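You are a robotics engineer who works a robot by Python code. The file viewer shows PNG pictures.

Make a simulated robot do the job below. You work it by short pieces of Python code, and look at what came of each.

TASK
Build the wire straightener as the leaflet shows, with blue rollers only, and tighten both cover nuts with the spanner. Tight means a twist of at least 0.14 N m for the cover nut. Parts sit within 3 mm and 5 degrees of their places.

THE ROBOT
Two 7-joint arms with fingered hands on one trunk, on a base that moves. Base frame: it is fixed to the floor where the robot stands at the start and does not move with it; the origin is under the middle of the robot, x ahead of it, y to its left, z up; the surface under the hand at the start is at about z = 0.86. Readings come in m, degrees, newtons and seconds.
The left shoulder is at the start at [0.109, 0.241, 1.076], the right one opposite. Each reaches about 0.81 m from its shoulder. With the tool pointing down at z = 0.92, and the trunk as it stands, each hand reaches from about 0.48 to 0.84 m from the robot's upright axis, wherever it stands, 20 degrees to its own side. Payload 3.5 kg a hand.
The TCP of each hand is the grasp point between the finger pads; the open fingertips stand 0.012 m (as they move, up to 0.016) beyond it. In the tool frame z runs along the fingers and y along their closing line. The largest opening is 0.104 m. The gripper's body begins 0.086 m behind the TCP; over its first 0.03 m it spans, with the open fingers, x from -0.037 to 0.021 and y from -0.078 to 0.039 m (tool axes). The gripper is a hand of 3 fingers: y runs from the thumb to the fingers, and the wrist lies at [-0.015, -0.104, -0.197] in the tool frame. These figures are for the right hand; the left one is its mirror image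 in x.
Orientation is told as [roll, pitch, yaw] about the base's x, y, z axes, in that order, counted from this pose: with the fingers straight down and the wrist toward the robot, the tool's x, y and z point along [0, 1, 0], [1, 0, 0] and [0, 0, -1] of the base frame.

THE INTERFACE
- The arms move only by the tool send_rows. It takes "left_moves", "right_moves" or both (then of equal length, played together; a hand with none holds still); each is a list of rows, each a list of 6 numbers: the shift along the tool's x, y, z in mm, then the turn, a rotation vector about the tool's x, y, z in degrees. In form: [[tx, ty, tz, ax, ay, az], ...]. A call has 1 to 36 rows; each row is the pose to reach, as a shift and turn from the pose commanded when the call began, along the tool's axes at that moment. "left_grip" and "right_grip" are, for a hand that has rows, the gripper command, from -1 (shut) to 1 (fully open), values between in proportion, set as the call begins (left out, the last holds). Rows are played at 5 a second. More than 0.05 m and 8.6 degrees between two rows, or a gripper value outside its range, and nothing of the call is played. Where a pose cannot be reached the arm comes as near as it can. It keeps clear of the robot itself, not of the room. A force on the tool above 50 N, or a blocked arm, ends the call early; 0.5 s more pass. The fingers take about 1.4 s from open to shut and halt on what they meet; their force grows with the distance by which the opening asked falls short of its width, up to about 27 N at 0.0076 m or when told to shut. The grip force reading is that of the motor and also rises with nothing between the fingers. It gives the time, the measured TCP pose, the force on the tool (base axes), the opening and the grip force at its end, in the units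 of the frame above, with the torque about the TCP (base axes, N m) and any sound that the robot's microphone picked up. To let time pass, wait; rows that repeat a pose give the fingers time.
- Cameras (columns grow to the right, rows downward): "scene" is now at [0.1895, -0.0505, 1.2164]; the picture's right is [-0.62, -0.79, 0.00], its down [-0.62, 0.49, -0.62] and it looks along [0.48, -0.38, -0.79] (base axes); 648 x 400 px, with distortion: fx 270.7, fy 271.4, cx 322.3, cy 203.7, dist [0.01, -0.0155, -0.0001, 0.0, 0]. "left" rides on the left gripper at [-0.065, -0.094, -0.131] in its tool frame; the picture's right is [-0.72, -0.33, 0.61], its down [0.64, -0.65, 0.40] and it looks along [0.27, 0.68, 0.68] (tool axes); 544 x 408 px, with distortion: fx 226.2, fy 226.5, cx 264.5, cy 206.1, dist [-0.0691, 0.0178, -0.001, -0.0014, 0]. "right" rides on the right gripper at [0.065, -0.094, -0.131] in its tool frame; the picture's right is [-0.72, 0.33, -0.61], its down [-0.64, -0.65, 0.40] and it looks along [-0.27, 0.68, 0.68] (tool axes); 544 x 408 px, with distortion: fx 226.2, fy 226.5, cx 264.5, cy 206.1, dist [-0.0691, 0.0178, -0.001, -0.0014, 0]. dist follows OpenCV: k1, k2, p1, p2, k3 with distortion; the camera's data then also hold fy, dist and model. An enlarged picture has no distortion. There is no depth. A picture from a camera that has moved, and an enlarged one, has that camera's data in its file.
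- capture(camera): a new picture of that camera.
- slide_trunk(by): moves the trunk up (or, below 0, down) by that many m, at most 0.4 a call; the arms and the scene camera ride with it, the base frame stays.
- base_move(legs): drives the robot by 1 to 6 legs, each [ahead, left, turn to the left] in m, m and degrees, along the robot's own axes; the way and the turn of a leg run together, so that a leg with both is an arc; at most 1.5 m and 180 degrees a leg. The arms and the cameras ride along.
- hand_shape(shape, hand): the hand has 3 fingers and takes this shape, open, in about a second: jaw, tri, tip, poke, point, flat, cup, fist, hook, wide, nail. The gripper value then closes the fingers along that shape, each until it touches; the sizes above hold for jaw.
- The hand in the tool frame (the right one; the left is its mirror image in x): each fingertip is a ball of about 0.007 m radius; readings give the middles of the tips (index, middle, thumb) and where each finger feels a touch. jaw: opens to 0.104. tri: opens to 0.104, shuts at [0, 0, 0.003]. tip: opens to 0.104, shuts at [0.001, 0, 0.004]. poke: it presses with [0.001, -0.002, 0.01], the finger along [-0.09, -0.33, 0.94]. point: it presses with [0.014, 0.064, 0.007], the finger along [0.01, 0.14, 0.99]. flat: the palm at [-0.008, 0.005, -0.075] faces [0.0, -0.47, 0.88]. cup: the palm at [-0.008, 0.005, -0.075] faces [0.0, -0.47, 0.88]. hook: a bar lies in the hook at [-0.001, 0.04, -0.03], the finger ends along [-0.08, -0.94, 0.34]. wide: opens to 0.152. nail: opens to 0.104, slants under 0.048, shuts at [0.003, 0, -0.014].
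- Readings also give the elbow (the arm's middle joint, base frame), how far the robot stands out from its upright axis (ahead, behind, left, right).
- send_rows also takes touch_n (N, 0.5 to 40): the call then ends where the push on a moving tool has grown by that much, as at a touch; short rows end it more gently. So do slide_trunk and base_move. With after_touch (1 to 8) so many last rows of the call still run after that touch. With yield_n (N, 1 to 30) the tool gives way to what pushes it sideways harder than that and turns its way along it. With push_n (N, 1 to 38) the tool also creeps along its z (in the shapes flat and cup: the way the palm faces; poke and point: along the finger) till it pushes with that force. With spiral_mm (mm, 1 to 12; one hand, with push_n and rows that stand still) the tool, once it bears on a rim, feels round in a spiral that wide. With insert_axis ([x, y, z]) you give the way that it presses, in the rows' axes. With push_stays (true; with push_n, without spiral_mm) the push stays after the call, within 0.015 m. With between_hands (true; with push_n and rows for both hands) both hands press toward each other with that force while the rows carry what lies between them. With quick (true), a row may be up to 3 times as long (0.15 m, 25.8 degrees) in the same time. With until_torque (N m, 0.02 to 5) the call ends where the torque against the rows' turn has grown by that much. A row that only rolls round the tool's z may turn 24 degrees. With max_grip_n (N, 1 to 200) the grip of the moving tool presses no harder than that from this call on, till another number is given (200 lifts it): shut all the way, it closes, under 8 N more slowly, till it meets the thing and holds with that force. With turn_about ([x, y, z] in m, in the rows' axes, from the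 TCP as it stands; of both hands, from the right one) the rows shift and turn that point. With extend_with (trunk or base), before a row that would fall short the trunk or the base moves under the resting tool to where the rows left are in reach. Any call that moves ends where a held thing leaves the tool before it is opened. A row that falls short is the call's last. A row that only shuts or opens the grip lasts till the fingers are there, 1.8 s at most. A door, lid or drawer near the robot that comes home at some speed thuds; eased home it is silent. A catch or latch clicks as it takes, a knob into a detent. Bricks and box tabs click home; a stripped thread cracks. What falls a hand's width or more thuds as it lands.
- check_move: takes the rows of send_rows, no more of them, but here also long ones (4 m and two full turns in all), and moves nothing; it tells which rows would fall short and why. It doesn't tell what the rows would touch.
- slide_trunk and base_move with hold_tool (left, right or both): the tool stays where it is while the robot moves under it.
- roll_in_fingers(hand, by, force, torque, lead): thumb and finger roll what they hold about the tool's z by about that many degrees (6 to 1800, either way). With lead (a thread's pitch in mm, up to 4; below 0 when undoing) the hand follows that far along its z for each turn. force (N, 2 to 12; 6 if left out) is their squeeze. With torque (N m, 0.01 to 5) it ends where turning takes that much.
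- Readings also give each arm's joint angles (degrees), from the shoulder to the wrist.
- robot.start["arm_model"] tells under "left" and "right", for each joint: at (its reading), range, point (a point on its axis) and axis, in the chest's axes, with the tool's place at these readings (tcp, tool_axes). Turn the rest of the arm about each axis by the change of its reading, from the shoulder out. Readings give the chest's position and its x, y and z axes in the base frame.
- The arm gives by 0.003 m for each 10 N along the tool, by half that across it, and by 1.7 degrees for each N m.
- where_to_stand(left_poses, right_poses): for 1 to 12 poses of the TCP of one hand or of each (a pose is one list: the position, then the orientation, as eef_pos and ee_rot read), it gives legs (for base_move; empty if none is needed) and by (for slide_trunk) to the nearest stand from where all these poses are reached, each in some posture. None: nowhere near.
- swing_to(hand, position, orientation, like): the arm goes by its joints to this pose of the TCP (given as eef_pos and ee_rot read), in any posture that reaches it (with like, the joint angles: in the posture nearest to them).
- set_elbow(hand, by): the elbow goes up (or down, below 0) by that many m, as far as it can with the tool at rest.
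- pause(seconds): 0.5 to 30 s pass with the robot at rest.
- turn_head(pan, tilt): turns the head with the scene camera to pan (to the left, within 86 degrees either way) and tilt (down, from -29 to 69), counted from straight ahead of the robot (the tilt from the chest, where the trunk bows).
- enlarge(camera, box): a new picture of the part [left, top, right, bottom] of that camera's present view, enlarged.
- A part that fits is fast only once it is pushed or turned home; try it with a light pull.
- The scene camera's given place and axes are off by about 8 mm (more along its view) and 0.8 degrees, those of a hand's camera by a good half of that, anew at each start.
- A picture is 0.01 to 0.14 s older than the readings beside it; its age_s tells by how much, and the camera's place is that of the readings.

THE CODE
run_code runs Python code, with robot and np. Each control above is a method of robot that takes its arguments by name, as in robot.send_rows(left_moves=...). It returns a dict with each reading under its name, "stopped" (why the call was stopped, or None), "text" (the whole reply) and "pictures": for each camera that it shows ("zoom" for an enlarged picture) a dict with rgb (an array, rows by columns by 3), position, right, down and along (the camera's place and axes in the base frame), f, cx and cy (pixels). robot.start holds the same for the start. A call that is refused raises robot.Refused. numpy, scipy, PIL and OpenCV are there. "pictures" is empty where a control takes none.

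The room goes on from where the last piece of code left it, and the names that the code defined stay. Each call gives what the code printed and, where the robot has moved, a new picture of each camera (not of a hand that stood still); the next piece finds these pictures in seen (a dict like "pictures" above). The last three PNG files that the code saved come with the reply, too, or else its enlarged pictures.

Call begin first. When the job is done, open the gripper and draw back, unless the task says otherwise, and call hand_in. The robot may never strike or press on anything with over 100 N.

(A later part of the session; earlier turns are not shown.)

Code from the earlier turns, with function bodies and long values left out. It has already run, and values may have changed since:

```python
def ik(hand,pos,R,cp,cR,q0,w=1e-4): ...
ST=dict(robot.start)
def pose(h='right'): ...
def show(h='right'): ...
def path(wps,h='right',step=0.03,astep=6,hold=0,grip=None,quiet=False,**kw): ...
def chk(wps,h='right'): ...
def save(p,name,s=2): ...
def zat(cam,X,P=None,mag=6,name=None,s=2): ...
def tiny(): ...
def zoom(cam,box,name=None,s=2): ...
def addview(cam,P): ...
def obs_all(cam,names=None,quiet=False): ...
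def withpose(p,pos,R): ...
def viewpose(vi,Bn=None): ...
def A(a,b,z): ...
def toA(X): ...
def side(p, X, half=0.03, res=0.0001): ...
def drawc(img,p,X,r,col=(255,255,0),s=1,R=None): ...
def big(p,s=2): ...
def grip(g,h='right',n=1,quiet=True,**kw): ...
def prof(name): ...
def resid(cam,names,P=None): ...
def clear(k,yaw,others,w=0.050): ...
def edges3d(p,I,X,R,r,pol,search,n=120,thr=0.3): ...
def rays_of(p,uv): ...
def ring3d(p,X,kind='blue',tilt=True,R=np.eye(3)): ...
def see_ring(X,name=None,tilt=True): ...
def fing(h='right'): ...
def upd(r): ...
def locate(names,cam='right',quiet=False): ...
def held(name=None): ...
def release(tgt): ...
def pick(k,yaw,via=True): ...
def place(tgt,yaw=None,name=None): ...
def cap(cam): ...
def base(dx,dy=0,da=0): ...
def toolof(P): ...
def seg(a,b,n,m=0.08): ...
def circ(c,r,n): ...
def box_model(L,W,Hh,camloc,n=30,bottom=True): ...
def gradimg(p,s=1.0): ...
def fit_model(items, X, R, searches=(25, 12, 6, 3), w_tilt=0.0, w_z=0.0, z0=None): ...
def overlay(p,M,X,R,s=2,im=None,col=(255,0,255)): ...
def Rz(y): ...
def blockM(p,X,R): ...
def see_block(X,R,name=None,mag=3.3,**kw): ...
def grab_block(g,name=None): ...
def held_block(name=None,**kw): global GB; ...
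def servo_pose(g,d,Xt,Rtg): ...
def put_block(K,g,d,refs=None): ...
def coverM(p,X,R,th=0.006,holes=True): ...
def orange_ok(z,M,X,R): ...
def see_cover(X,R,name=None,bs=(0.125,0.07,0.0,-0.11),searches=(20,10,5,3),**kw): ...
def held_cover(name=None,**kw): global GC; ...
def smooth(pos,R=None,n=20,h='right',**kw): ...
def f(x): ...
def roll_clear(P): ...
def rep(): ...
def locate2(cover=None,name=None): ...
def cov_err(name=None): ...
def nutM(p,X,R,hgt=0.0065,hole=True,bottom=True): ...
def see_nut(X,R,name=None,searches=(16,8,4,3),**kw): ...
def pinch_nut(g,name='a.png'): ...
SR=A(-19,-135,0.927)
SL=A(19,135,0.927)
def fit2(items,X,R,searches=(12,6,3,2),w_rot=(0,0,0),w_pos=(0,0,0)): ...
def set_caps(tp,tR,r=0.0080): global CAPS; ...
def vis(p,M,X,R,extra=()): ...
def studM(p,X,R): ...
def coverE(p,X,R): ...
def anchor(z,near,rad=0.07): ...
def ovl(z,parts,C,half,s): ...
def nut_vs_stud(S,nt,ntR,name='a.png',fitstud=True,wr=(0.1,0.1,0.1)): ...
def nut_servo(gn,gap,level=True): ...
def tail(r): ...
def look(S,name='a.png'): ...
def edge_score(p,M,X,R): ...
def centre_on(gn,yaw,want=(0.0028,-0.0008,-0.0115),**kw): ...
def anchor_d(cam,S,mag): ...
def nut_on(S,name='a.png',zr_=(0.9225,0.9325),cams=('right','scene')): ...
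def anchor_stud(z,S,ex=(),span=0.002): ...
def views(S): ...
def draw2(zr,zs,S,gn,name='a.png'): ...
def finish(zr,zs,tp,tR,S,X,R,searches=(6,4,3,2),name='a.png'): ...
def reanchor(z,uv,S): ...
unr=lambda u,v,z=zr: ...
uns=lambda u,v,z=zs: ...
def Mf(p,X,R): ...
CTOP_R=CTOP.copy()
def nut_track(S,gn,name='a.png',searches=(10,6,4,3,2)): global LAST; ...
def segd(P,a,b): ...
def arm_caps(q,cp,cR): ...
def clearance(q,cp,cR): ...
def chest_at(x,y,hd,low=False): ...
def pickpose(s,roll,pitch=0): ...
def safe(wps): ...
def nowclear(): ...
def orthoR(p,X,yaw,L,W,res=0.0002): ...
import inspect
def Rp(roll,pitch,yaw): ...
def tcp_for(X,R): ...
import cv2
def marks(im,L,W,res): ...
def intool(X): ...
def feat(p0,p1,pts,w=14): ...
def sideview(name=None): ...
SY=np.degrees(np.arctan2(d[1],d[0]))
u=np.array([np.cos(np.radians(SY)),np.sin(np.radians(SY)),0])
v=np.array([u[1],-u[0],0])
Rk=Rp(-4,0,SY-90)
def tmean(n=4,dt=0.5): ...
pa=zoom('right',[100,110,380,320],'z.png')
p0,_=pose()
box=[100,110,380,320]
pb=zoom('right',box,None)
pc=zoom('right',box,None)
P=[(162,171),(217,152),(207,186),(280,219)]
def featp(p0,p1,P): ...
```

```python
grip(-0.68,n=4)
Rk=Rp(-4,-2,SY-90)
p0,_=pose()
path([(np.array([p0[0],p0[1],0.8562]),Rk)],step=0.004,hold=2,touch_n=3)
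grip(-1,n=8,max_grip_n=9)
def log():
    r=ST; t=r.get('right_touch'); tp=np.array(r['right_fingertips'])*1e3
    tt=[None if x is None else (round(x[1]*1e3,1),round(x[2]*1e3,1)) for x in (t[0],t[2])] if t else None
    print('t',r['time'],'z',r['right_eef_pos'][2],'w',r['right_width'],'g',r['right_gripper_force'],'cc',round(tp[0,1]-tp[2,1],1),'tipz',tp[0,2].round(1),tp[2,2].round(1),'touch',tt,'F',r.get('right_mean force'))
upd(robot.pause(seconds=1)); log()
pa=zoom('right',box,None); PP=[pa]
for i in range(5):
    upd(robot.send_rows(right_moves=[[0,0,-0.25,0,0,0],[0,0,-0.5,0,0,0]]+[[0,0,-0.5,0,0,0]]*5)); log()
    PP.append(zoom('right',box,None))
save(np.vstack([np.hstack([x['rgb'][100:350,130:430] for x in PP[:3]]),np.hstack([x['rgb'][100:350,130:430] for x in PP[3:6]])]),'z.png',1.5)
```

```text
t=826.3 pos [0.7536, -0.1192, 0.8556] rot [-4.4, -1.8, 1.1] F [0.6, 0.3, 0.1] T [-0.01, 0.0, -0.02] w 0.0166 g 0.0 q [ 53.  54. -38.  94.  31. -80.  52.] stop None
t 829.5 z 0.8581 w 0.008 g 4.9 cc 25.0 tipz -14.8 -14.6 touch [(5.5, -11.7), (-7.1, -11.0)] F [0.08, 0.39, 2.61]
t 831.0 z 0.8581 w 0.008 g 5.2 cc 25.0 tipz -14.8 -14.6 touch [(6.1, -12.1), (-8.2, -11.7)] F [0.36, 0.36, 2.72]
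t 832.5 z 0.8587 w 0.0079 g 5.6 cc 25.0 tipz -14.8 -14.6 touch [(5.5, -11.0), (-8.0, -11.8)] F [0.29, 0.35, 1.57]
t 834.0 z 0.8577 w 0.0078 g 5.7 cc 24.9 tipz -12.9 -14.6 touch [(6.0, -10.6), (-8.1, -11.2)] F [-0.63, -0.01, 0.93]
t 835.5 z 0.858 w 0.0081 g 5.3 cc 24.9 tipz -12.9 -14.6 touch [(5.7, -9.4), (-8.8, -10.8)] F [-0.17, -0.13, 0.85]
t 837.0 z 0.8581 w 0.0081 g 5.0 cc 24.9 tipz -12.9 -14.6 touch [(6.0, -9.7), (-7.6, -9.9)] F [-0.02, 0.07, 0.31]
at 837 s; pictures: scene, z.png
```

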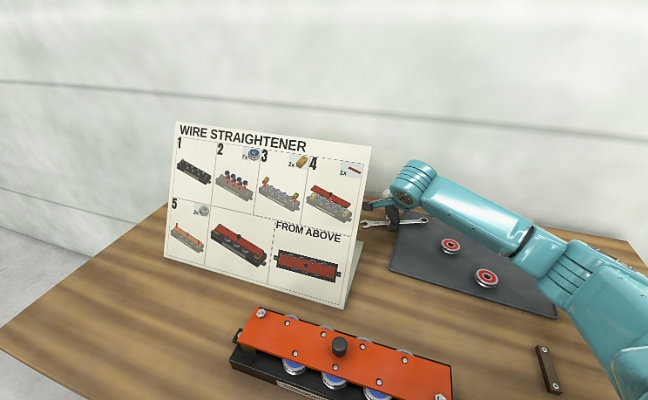

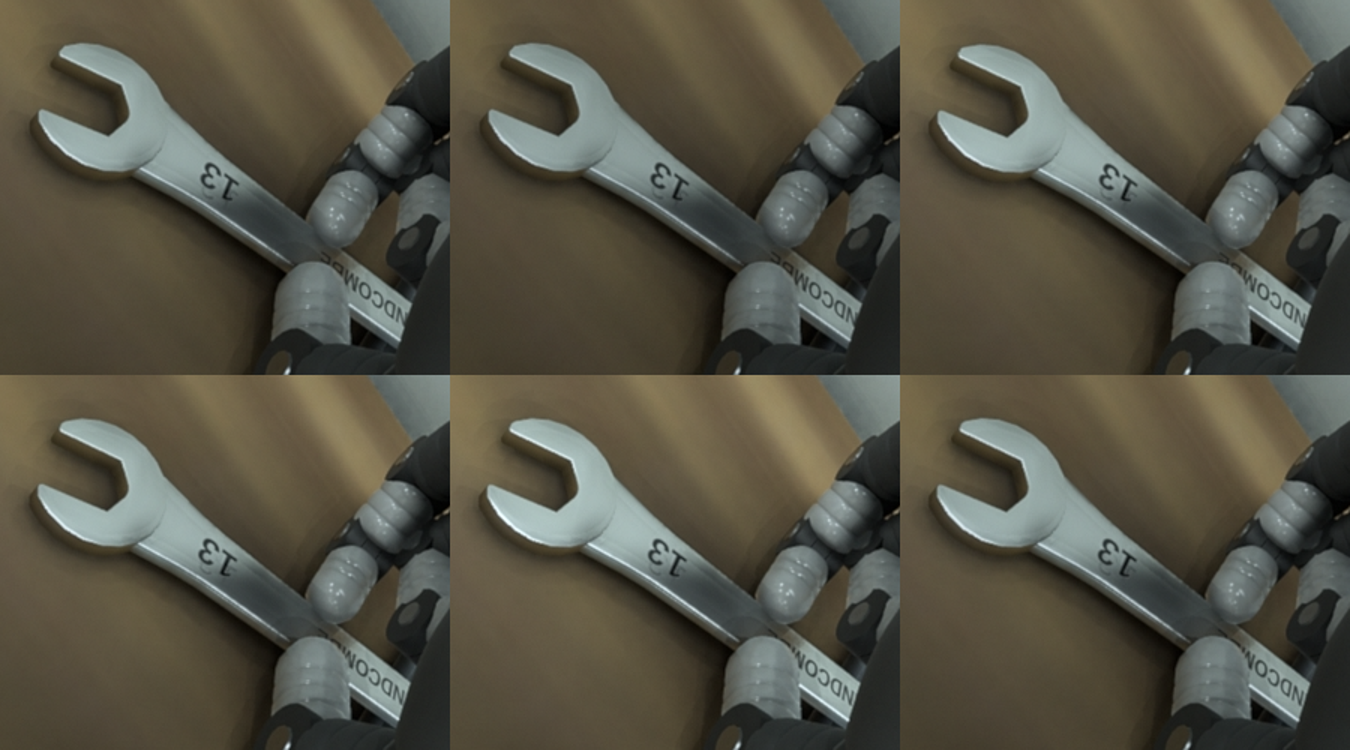

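```python
PP=[]
for i in range(6):
    upd(robot.send_rows(right_moves=[[0,0,-0.3,0,0,0],[0,0,-0.6,0,0,0]]+[[0,0,-0.6,0,0,0]]*6)); log()
    PP.append(zoom('right',box,None))
    t=ST.get('right_touch')
    if not t or t[0] is None or t[2] is None or max(t[0][2],t[2][2])>-0.0068: break
while len(PP)<6: PP.append(PP[-1])
save(np.vstack([np.hstack([x['rgb'][100:350,130:430] for x in PP[:3]]),np.hstack([x['rgb'][100:350,130:430] for x in PP[3:6]])]),'z.png',1.5)
ps=zoom('scene',[355,192,435,247],'s.png')
```

```text
t 838.7 z 0.8606 w 0.0072 g 8.4 cc 23.4 tipz -13.1 -14.6 touch [(5.0, -9.4), (-7.5, -9.1)] F [0.11, 0.18, -0.52]
t 840.4 z 0.8606 w 0.0072 g 8.8 cc 23.4 tipz -13.1 -14.6 touch [(4.9, -9.8), (-8.5, -9.4)] F [-0.34, -0.04, -0.68]
t 842.1 z 0.8602 w 0.0072 g 8.9 cc 23.4 tipz -13.1 -14.6 touch [(5.5, -10.4), (-7.8, -9.6)] F [-0.12, -0.03, -0.84]
t 843.8 z 0.8602 w 0.0072 g 9.0 cc 23.4 tipz -13.1 -14.6 touch [(4.9, -9.1), (-8.2, -8.2)] F [0.04, -0.24, -0.9]
t 845.5 z 0.8609 w 0.0072 g 9.2 cc 23.4 tipz -13.1 -14.6 touch [(5.4, -9.7), (-7.5, -8.7)] F [0.37, 0.02, -0.85]
t 847.2 z 0.8609 w 0.0072 g 8.9 cc 23.4 tipz -13.1 -14.6 touch [(4.8, -10.3), (-7.7, -8.4)] F [-0.08, -0.09, -0.88]
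at 847 s; pictures: scene, z.png, s.png
```

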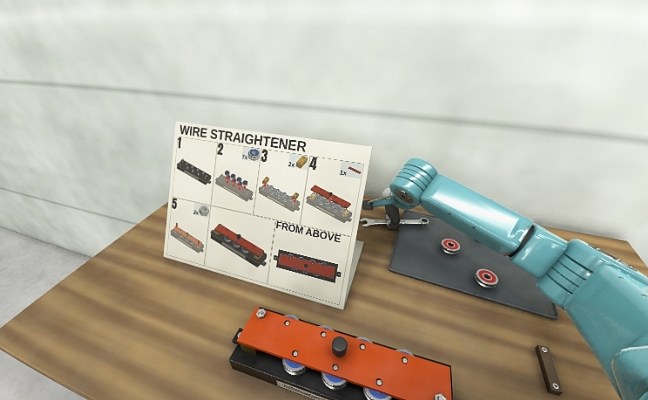

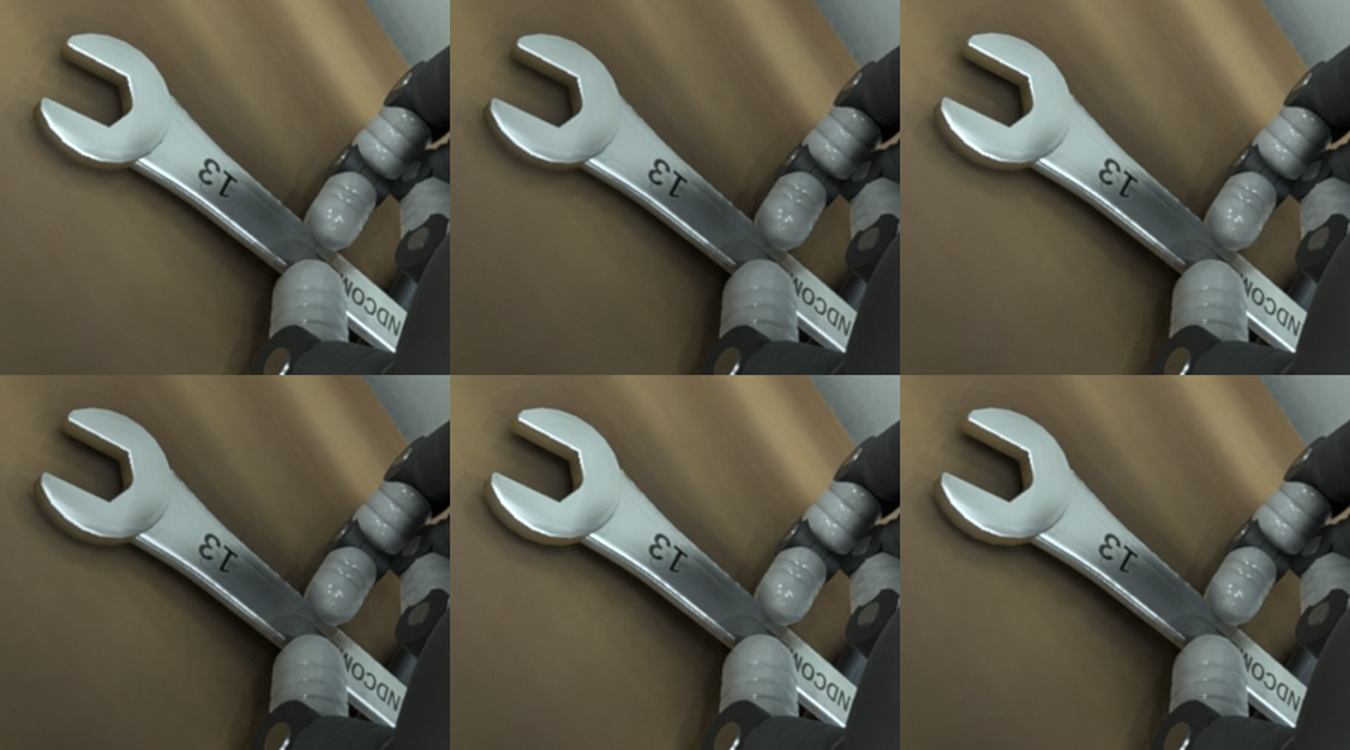

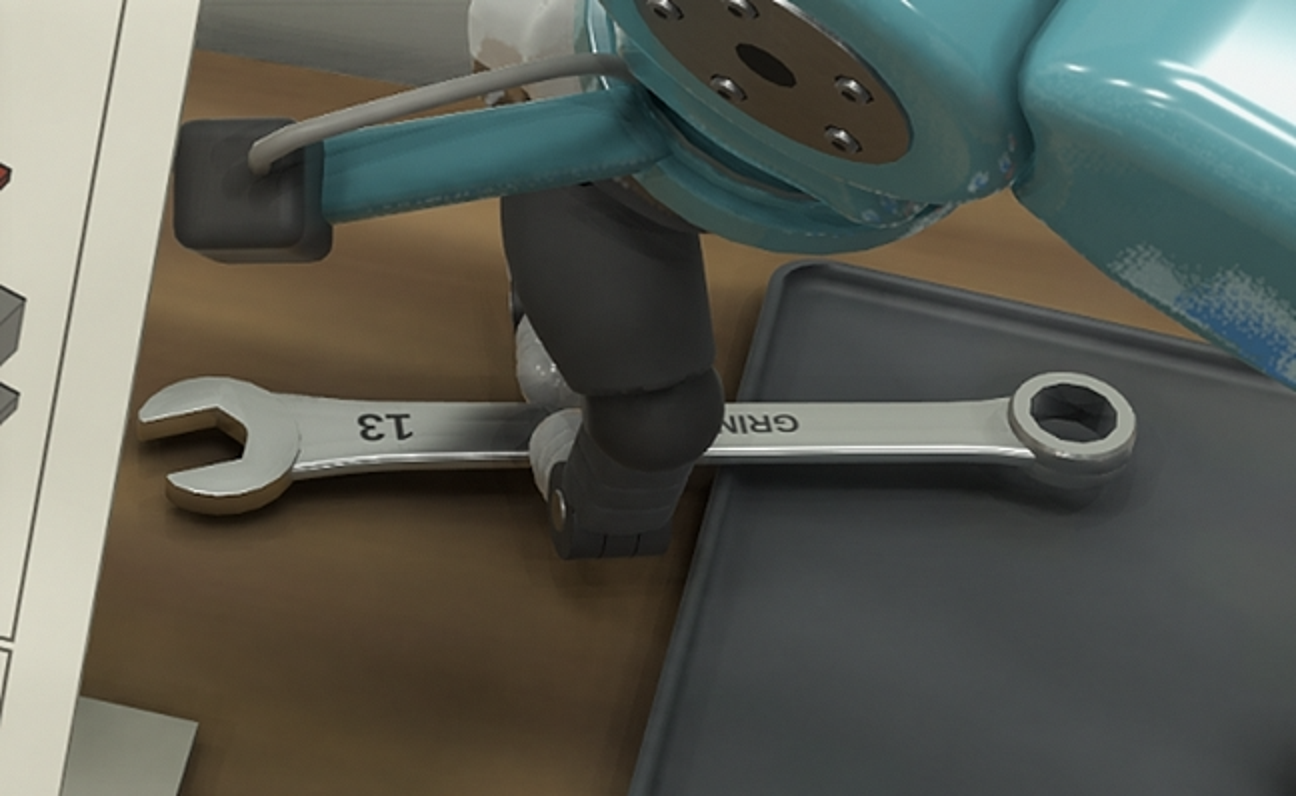

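```python
pa=zoom('right',box,None)
upd(robot.send_rows(right_moves=[[-0.4*k,0,-0.75*k,0,0,0] for k in range(1,9)])); log()
upd(robot.pause(seconds=12)); log()
pc=zoom('right',box,None)
P=[(162,168),(217,150),(207,184),(276,217)]
featp(pa,pc,P)
save(np.hstack([x['rgb'][100:350,130:430] for x in (pa,pc)]),'z.png',2)
ps=zoom('scene',[355,192,435,247],'s.png')
```

```text
t 849.2 z 0.8702 w 0.0072 g 9.0 cc 23.4 tipz -13.1 -14.6 touch [(5.1, -9.7), (-8.1, -9.6)] F [-0.08, -0.09, -0.88]
t 861.2 z 0.8701 w 0.0071 g 8.3 cc 23.4 tipz -13.1 -14.6 touch [(5.3, -10.4), (-8.5, -8.7)] F [0.0, 0.03, -0.79]
[(-1, 5, 0.99), (-1, 3, 0.99), (-1, 4, 1.0), (0, 2, 0.97)]
at 861 s; pictures: scene, right, z.png, s.png
```

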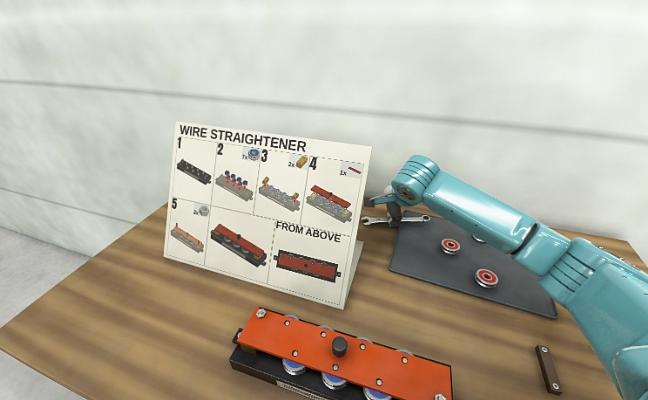

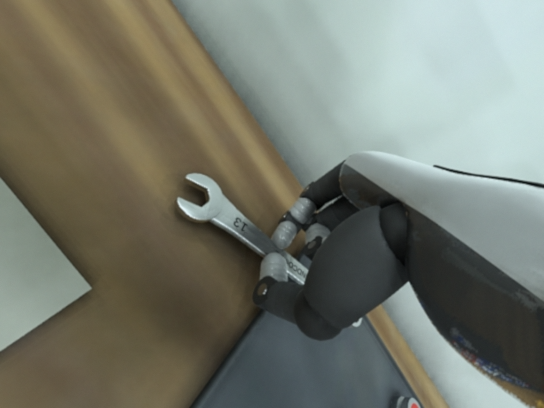

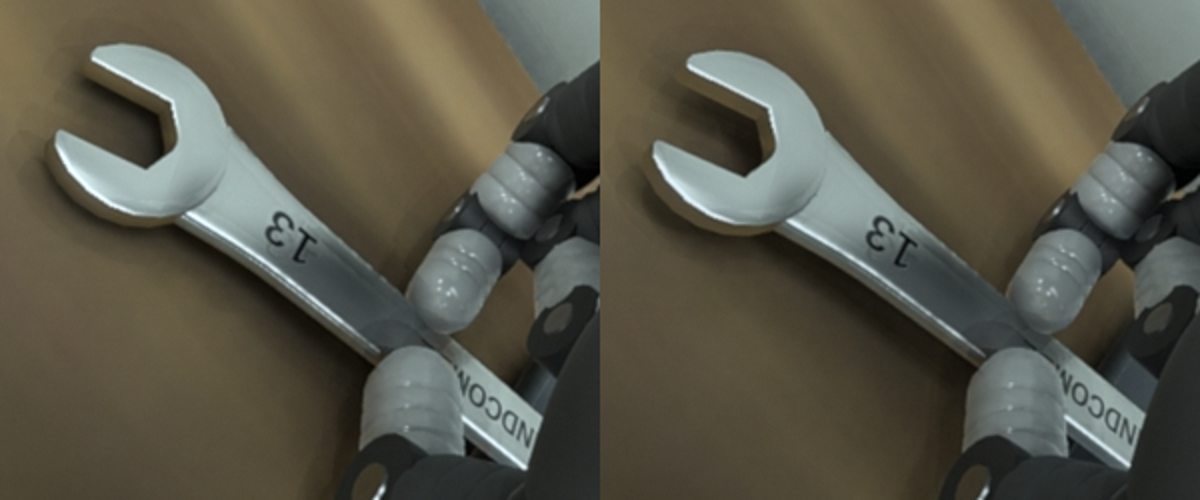

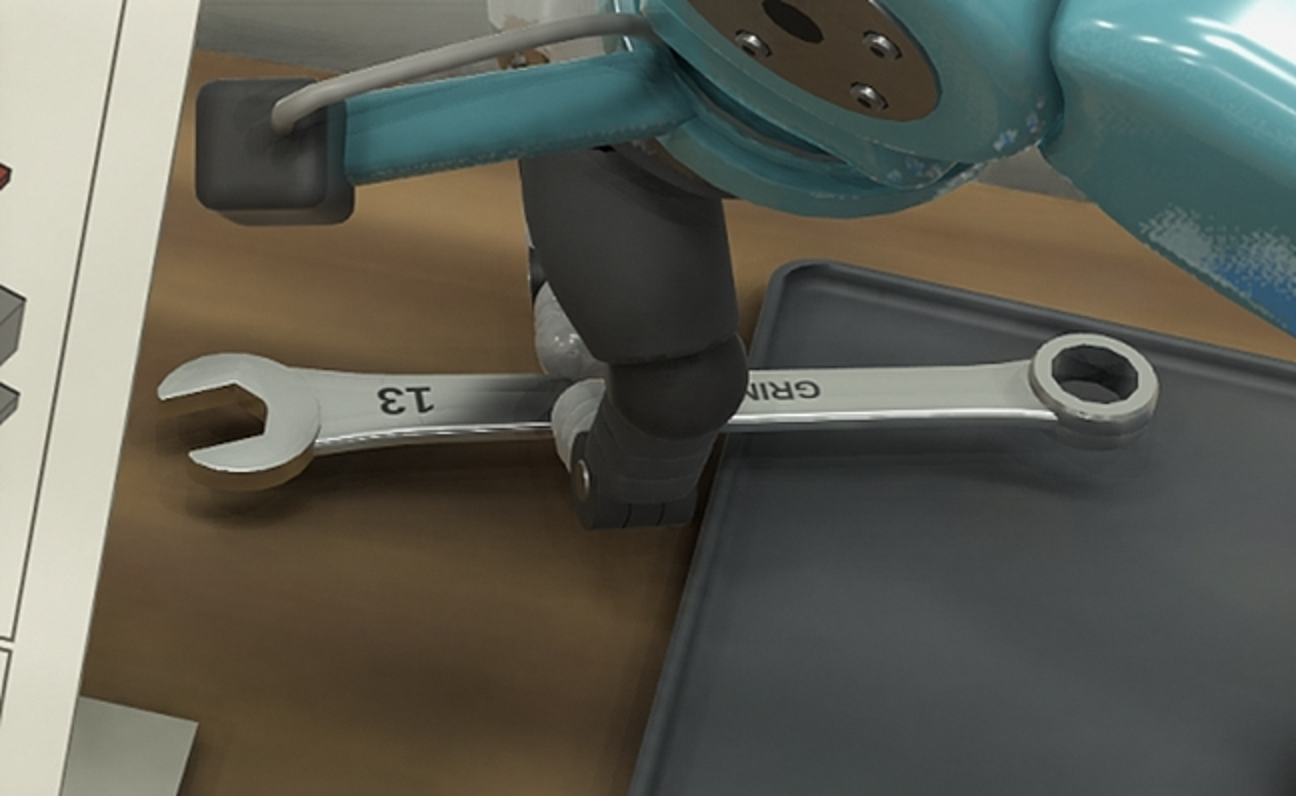

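```python
def featsub(p0,p1,pts,w=14,S=20):
    g0=cv2.cvtColor(p0['rgb'],cv2.COLOR_RGB2GRAY).astype(np.float32); g1=cv2.cvtColor(p1['rgb'],cv2.COLOR_RGB2GRAY).astype(np.float32)
    out=[]
    for (x,y) in pts:
        t=g0[y-w:y+w+1,x-w:x+w+1]; s=g1[y-w-S:y+w+S+1,x-w-S:x+w+S+1]
        m=cv2.matchTemplate(s,t,cv2.TM_CCOEFF_NORMED); j,i=np.unravel_index(m.argmax(),m.shape)
        di=dj=0
        if 0<i<m.shape[1]-1 and 0<j<m.shape[0]-1:
            di=0.5*(m[j,i-1]-m[j,i+1])/(m[j,i-1]-2*m[j,i]+m[j,i+1]); dj=0.5*(m[j-1,i]-m[j+1,i])/(m[j-1,i]-2*m[j,i]+m[j+1,i])
        out.append((round(float(i-S+di),1),round(float(j-S+dj),1),round(float(m.max()),2)))
    return out
REF=pc; PT=[(161,173),(216,153),(206,188),(276,219)]
upd(robot.pause(seconds=15)); log()
pd=zoom('right',box,None); print(featsub(REF,pd,PT))
save(pd,'z.png',2)
```

```text
t 876.2 z 0.8701 w 0.0071 g 8.5 cc 23.4 tipz -13.1 -14.6 touch [(5.7, -9.3), (-8.6, -9.2)] F [-0.04, -0.02, -0.73]
[(1.2, -5.0, 0.99), (1.3, -3.1, 0.99), (1.4, -3.7, 0.99), (0.1, -2.1, 0.98)]
at 876 s; pictures: scene, z.png
```

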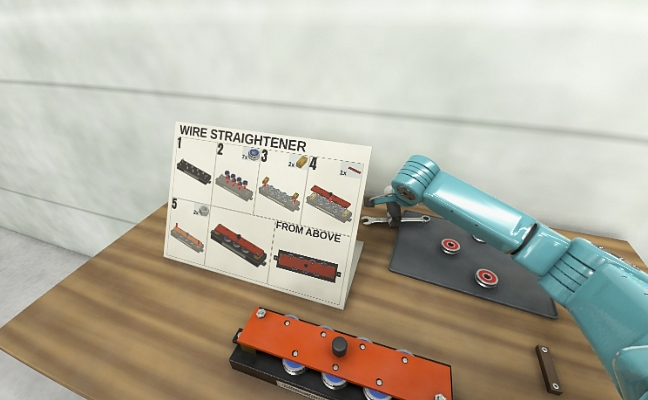

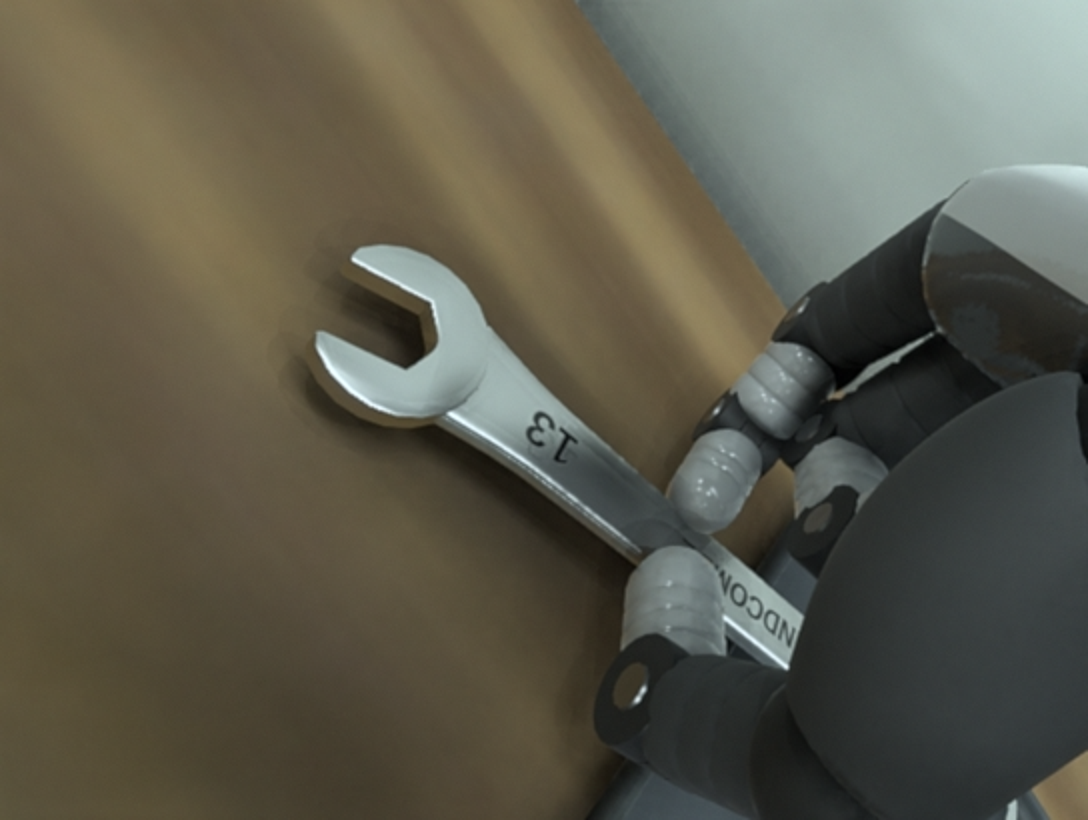

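```python
PICKN=(np.array([0.7536,-0.1192,0.8585]),Rk.copy())
p0,_=pose()
Rc=Rp(-4,4,2)
W=[(p0-0.02*u+[0,0,0.012],Rk),(A(375,-110,0.90),Rk),(A(300,-130,0.905),Rc),(A(190,-170,0.905),Rc)]
chk(W); safe(W)
path(W[:2],step=0.008,astep=2); log()
pd=zoom('right',box,None); print(featsub(REF,pd,PT))
path(W[2:],step=0.01,astep=2); log()
pd=zoom('right',box,'z.png'); print(featsub(REF,pd,PT))
```

```text
right hand would fall short: row 8 (row 8: joint 4 at its end (1 is at the shoulder); short by 0.009 m and 0.0 degrees; the last pose is in reach with the trunk moved by 0.05 m; with extend_with the robot looks for a place from which the rows are in reach)
right fingertips at the last pose, as now bent (base frame): [[0.547, -0.2, 0.915], [0.537, -0.208, 0.961], [0.524, -0.2, 0.918]]
Traceback (most recent call last):
  File "code139", line 6, in <module>
    chk(W); safe(W)
            ~~~~^^^
  File "code97", line 6, in safe
    q,e,mm=ik('right',p0+(np.array(pos)-p0)*t,R0_@Rot.from_rotvec(rv*t).as_matrix(),cp,cR,q); m=min(m,clearance(q,cp,cR)); assert e<0.002,e
                                                                                                                                  ^^^^^^^
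AssertionError: 0.005474614268041339
at 876 s; pictures: scene
```

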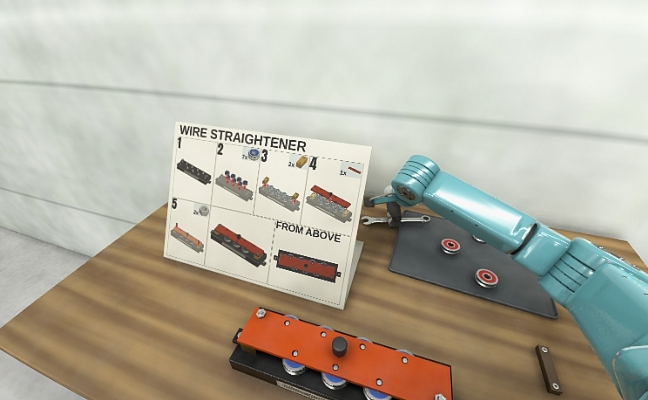

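```python
W=[(p0-0.02*u+[0,0,0.012],Rk),(A(375,-110,0.90),Rk),(A(290,-130,0.905),Rc)]
chk(W); safe(W)
path(W[:2],step=0.008,astep=2); log()
pd=zoom('right',box,None); print(featsub(REF,pd,PT))
path(W[2:],step=0.01,astep=2); log()
pd=zoom('right',box,'z.png'); print(featsub(REF,pd,PT))
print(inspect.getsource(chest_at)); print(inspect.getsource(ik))
```

```text
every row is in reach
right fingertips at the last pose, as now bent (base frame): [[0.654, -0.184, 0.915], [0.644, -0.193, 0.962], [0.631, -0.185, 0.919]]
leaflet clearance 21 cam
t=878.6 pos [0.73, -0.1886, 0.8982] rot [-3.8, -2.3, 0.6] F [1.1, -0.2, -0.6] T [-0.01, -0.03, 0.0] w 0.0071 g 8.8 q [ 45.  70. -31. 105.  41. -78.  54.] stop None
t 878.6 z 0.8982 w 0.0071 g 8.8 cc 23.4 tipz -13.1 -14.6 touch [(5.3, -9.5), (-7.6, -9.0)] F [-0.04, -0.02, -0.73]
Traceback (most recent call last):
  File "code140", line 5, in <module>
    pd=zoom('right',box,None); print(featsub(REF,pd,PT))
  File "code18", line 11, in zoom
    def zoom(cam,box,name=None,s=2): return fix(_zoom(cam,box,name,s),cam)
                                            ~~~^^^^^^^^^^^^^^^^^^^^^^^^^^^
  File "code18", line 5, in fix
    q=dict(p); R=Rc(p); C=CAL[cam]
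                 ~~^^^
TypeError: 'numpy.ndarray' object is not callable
at 879 s; pictures: scene, right, 1610_zoom.png
```

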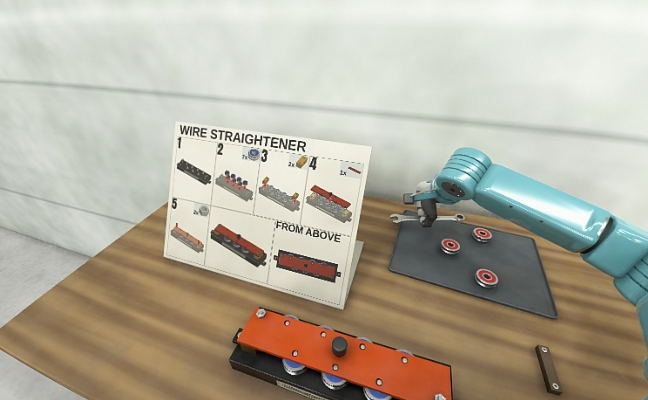

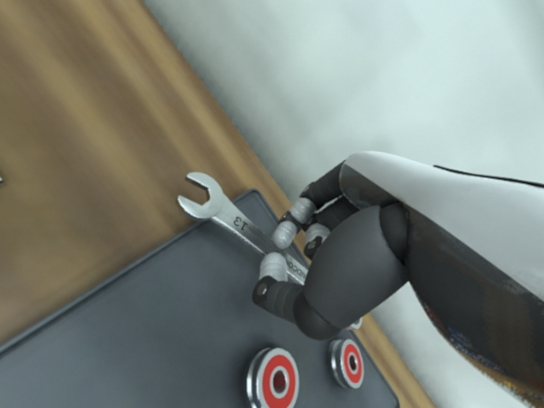

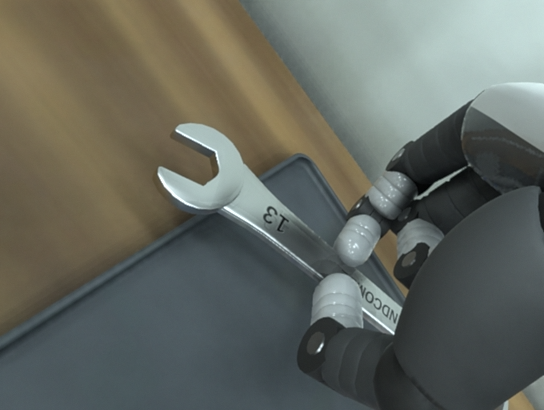

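```python
Rcarry=Rc
import linecache
src=linecache.cache['code7'][2]; i=[n for n,l in enumerate(src) if l.startswith('def Rc')][0]
j=i+1
while src[j].startswith(' '): j+=1
print(''.join(src[i:j])); exec(''.join(src[i:j]),globals())
pd=zoom('right',box,None); print(featsub(REF,pd,PT))
path([(A(290,-130,0.905),Rcarry)],step=0.01,astep=2); log()
pd=zoom('right',box,'z.png'); print(featsub(REF,pd,PT))
```

```text
[(1.0, -3.8, 0.98), (1.3, -2.4, 0.94), (1.3, -2.8, 0.98), (0.0, -1.8, 0.98)]
t=880.8 pos [0.6428, -0.1902, 0.9042] rot [-3.7, 4.3, 2.2] F [-0.6, -0.4, -0.5] T [0.0, 0.0, 0.02] w 0.0071 g 9.4 q [ 37.  81. -28. 122.  52. -82.  63.] stop None
t 880.8 z 0.9042 w 0.0071 g 9.4 cc 23.4 tipz -13.1 -14.6 touch [(5.0, -9.4), (-7.7, -8.7)] F [-0.04, -0.02, -0.73]
[(0.8, -2.9, 0.96), (0.9, -1.8, 0.96), (1.0, -2.2, 0.98), (0.3, -1.3, 0.97)]
at 881 s; pictures: scene, right, z.png
```

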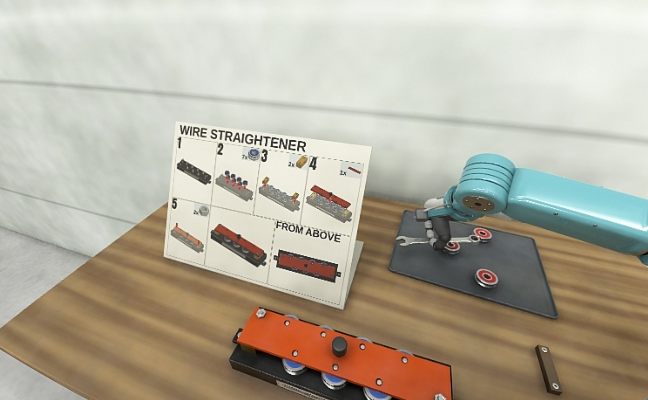

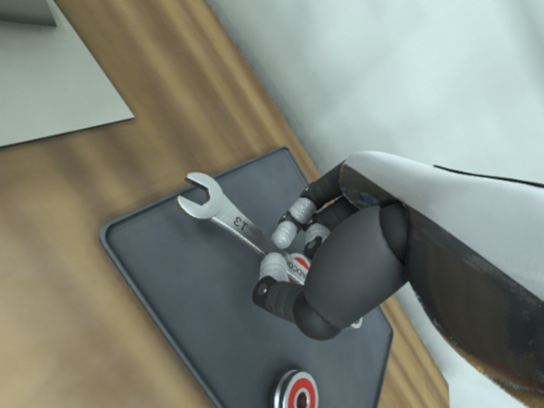

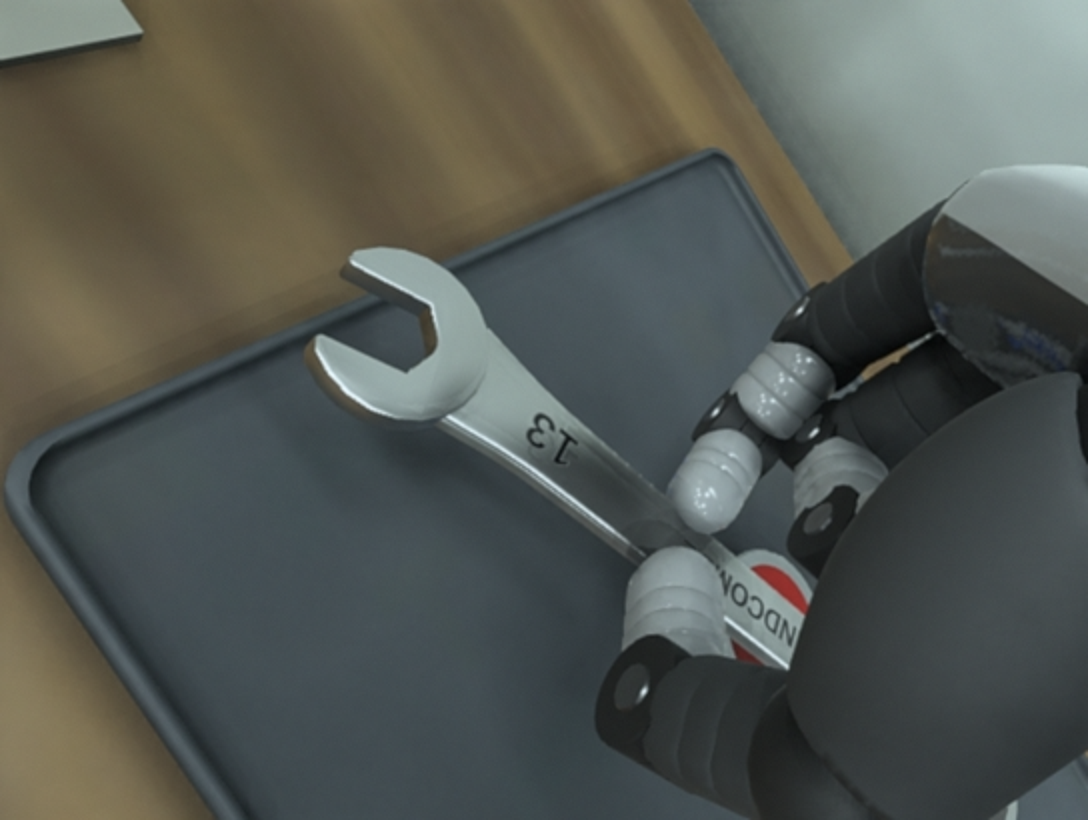

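```python
def handpose(S,yaw,roll=-4,pitch=6,L=0.064):
    R=Rp(roll,pitch,yaw); return np.array([S[0],S[1],0.9215])-R@np.array([L,0,-0.0095]),R
q0=np.array(ST['right_joint angles'])
def ev(st,S,yaws,low=False):
    cp,cR=chest_at(*st,low=low); q=q0.copy(); out=[]
    for y in yaws:
        P_,R_=handpose(S,y); q,e,mm=ik('right',P_,R_,cp,cR,q); out.append('%d:%s/%d'%(y,'X' if e>0.002 else int(mm),round(clearance(q,cp,cR)[0]*1e3)))
    return out,np.round(q)
for low in (False,'mid'):
  for st in [(-0.135,-0.02,0),(-0.2,-0.02,0),(-0.17,0.1,0),(-0.2,0.1,0),(-0.15,0.15,-10),(-0.12,0.2,-15)]:
    print(low,st,'SR',ev(st,SR,[2,-15,-30,-45,-60],low))
for low in (False,):
  for st in [(-0.135,-0.02,0),(-0.17,0.1,0),(-0.15,0.15,-10),(-0.12,0.2,-15),(-0.057,0.215,0),(-0.1,0.3,-5),(-0.05,0.4,-15),(-0.02,0.5,-25)]:
    print(low,st,np.round(toA(np.array([st[0],st[1],0]))[:2]),'SL',ev(st,SL,[2,-15,-58,-75,-90,-105],low))
```

```text
False (-0.135, -0.02, 0) SR (['2:24/197', '-15:22/217', '-30:22/233', '-45:20/246', '-60:19/233'], array([ 109.,   19., -117.,  114.,   80.,  -94.,  153.]))
False (-0.2, -0.02, 0) SR (['2:34/197', '-15:31/217', '-30:25/233', '-45:22/246', '-60:21/233'], array([ 106.,   18., -114.,   99.,   77.,  -94.,  140.]))
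False (-0.17, 0.1, 0) SR (['2:32/197', '-15:27/217', '-30:25/233', '-45:20/246', '-60:18/233'], array([ 103.,   43., -111.,  116.,   66.,  -97.,  133.]))
False (-0.2, 0.1, 0) SR (['2:39/197', '-15:34/217', '-30:28/233', '-45:22/246', '-60:19/233'], array([ 102.,   41., -110.,  109.,   66.,  -95.,  128.]))
False (-0.15, 0.15, -10) SR (['2:39/197', '-15:34/217', '-30:30/233', '-45:24/246', '-60:20/233'], array([ 102.,   39., -109.,  111.,   63.,  -94.,  124.]))
False (-0.12, 0.2, -15) SR (['2:41/197', '-15:35/217', '-30:31/233', '-45:26/246', '-60:21/233'], array([  99.,   43., -106.,  113.,   59.,  -93.,  117.]))
mid (-0.135, -0.02, 0) SR (['2:17/197', '-15:15/217', '-30:16/233', '-45:19/246', '-60:18/233'], array([ 125.,   19., -117.,  120.,   91.,  -92.,  154.]))
mid (-0.2, -0.02, 0) SR (['2:27/197', '-15:28/217', '-30:24/233', '-45:22/246', '-60:21/233'], array([ 121.,   19., -116.,  106.,   87.,  -94.,  141.]))
mid (-0.17, 0.1, 0) SR (['2:25/197', '-15:20/217', '-30:18/233', '-45:18/246', '-60:16/233'], array([ 120.,   45., -114.,  123.,   76.,  -98.,  134.]))
mid (-0.2, 0.1, 0) SR (['2:32/197', '-15:27/217', '-30:24/233', '-45:19/246', '-60:17/233'], array([ 118.,   43., -113.,  116.,   75.,  -97.,  130.]))
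mid (-0.15, 0.15, -10) SR (['2:32/197', '-15:27/217', '-30:24/233', '-45:22/246', '-60:19/233'], array([ 118.,   40., -112.,  118.,   73.,  -96.,  126.]))
mid (-0.12, 0.2, -15) SR (['2:34/197', '-15:28/217', '-30:24/233', '-45:23/246', '-60:19/233'], array([ 116.,   44., -110.,  120.,   69.,  -95.,  119.]))
False (-0.135, -0.02, 0) [-506. -145.] SL (['2:12/37', '-15:8/51', '-58:X/101', '-75:X/121', '-90:X/138', '-105:X/154'], array([  90.,  -23.,  -90.,   43.,   79., -101.,  168.]))
False (-0.17, 0.1, 0) [-568.  -37.] SL (['2:32/37', '-15:29/51', '-58:13/99', '-75:2/118', '-90:X/137', '-105:X/154'], array([  90.,  -23.,  -90.,   26.,   73., -107.,  151.]))
False (-0.15, 0.15, -10) [-560.   17.] SL (['2:26/37', '-15:24/51', '-58:9/99', '-75:0/118', '-90:X/138', '-105:X/155'], array([  89.,  -23.,  -90.,   37.,   71., -108.,  152.]))
False (-0.12, 0.2, -15) [-542.   72.] SL (['2:31/37', '-15:29/51', '-58:14/99', '-75:7/118', '-90:0/133', '-105:X/149'], array([  88.,  -23.,  -90.,   41.,   70., -111.,  150.]))
False (-0.057, 0.215, 0) [-484.  101.] SL (['2:27/37', '-15:27/51', '-58:21/99', '-75:11/118', '-90:2/133', '-105:0/134'], array([ 120.,   -6., -135.,   84.,  125.,  -82.,  172.]))
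False (-0.1, 0.3, -5) [-546.  174.] SL (['2:40/37', '-15:34/51', '-58:21/99', '-75:20/118', '-90:16/133', '-105:7/134'], array([ 107.,    6., -119.,   77.,  102.,  -97.,  164.]))
False (-0.05, 0.4, -15) [-520.  283.] SL (['2:41/37', '-15:39/51', '-58:23/99', '-75:20/118', '-90:20/133', '-105:11/134'], array([ 108.,   12., -119.,   88.,   96.,  -95.,  160.]))
False (-0.02, 0.5, -25) [-514.  387.] SL (['2:49/37', '-15:45/51', '-58:27/99', '-75:22/118', '-90:20/133', '-105:19/134'], array([ 106.,   15., -116.,   86.,   86.,  -96.,  147.]))
at 881 s; pictures: none, as the robot has not moved
```

```python
def basexy(): return np.array(ST['robot x, y, heading'])
def drive_to(x,y,hold='right'):
    b=basexy(); d=Rz(b[2])[:2,:2].T@(np.array([x,y])-b[:2])
    r=upd(robot.base_move(legs=[[float(d[0]),float(d[1]),0]],hold_tool=hold)); print(basexy(),r['stopped']); show()
def turn_to(hd,hold='right'):
    b=basexy(); r=upd(robot.base_move(legs=[[0,0,float(hd-b[2])]],hold_tool=hold)); print(basexy(),r['stopped']); show()
def held(name=None):
    pd=zoom('right',box,name); print('in hand',featsub(REF,pd,PT),'w',ST['right_width'],'g',ST['right_gripper_force']); return pd
drive_to(-0.17,0.10); held()
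W=[(A(170,-170,0.905),Rcarry)]; chk(W); safe(W); path(W,step=0.01); held()
turn_to(0); held()
r=upd(robot.slide_trunk(by=0.06,hold_tool='right')); print(r['stopped'],r['chest position']); show(); held()
upd(robot.turn_head(pan=-20,tilt=45)); tiny()
```

```text
[-0.1645  0.0987 30.4   ] None
t=886.3 pos [0.6447, -0.1885, 0.906] rot [-4.1, 3.9, 2.4] F [0.4, -0.2, -0.6] T [-0.03, 0.01, 0.01] w 0.0071 g 8.7 q [ 64.  63. -30.  55.  53. -69.   8.] stop None
in hand [(-0.4, -2.5, 0.97), (0.0, -2.0, 0.96), (0.4, -1.8, 0.98), (-0.2, -1.2, 0.97)] w 0.0071 g 8.7
every row is in reach
right fingertips at the last pose, as now bent (base frame): [[0.528, -0.195, 0.917], [0.519, -0.204, 0.963], [0.505, -0.196, 0.92]]
leaflet clearance 90 cam
t=889.4 pos [0.5169, -0.2005, 0.906] rot [-3.9, 4.3, 2.0] F [-0.3, -0.1, -0.5] T [0.0, 0.01, 0.02] w 0.0071 g 9.0 q [ 30. 103. -36.  98.  74. -46.  41.] stop None
in hand [(0.9, -3.0, 0.95), (0.7, -1.7, 0.93), (0.8, -2.4, 0.97), (-0.1, -1.6, 0.96)] w 0.0071 g 9.0
[-0.1649  0.0983  0.    ] None
t=894.2 pos [0.5181, -0.1969, 0.906] rot [-3.9, 4.3, 2.0] F [0.6, 0.7, -0.1] T [0.02, 0.02, 0.01] w 0.0071 g 9.0 q [ 73.  30. -40.  68.  40. -79.  16.] stop None
in hand [(1.0, -3.0, 0.95), (0.9, -1.2, 0.92), (0.9, -2.2, 0.97), (-0.2, -1.2, 0.97)] w 0.0071 g 9.0
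None [-0.1178, 0.1006, 1.1997]
t=895.8 pos [0.5187, -0.1973, 0.9047] rot [-3.9, 4.2, 2.0] F [-0.1, -0.5, -0.6] T [0.03, -0.02, -0.01] w 0.0071 g 9.2 q [ 68.  27. -43.  57.  39. -69.  14.] stop None
in hand [(1.1, -3.2, 0.95), (1.0, -1.2, 0.92), (0.9, -2.3, 0.96), (-0.2, -1.3, 0.96)] w 0.0071 g 9.2
at 897 s; pictures: scene, right, left, t.png
```

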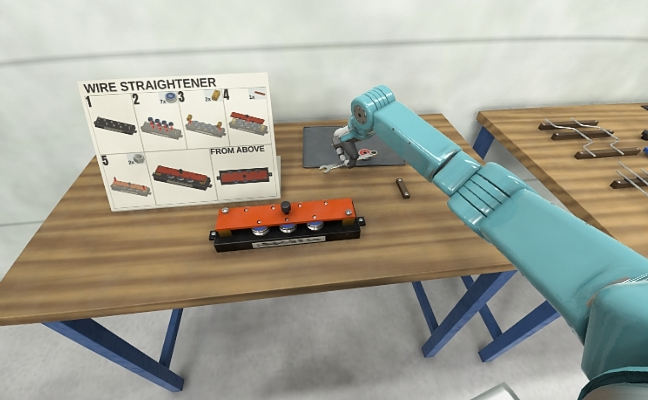

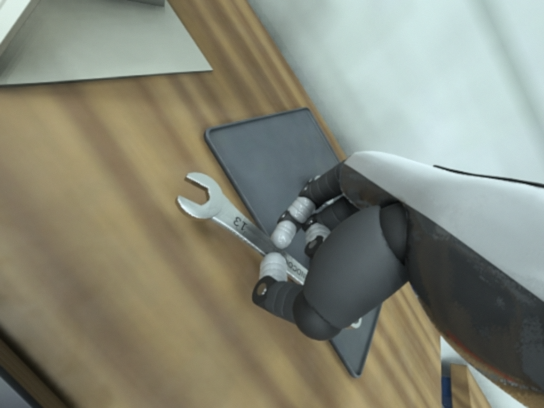

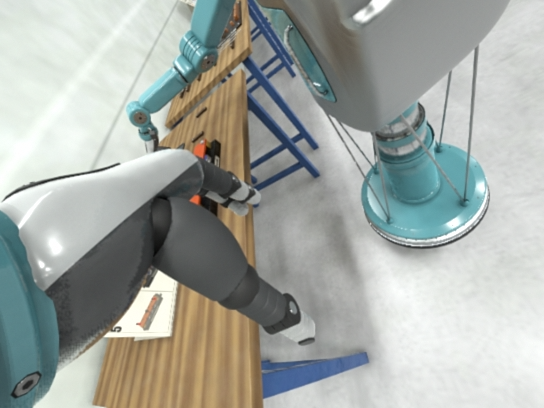

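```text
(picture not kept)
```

```python
print(SR,CTOP_R if np.ndim(CTOP_R)==0 else np.round(CTOP_R,4))
Ph,Rh=handpose(SR,2)
jd=np.array([np.cos(np.radians(107)),np.sin(np.radians(107)),0])
W=[(A(90,-225,0.925),Rh),(Ph-0.04*jd+[0,0,0.012],Rh)]
chk(W); safe(W); path(W,step=0.012,astep=2); held()
p,R=pose()
ps=zat('scene',p+R@[0.04,0,-0.01],mag=6,name='s.png')
pr=zoom('right',[60,90,300,270],'z.png')
```

```text
[ 0.3411 -0.1226  0.927 ] [0.3909 0.0047 0.917 ]
every row is in reach
right fingertips at the last pose, as now bent (base frame): [[0.365, -0.22, 0.94], [0.358, -0.229, 0.988], [0.342, -0.222, 0.944]]
leaflet clearance 159 fing
t=900.6 pos [0.352, -0.2247, 0.9287] rot [-4.0, 6.1, 2.0] F [-0.9, -0.7, -1.2] T [-0.01, -0.01, -0.04] w 0.0064 g 9.5 q [ 46.  53. -34. 109.  46. -84.  32.] stop None
in hand [(2.8, -12.0, 0.95), (3.0, -6.2, 0.94), (2.7, -10.0, 0.94), (-1.6, -6.0, 0.77)] w 0.0064 g 9.5
at 901 s; pictures: scene, right, s.png, z.png
```

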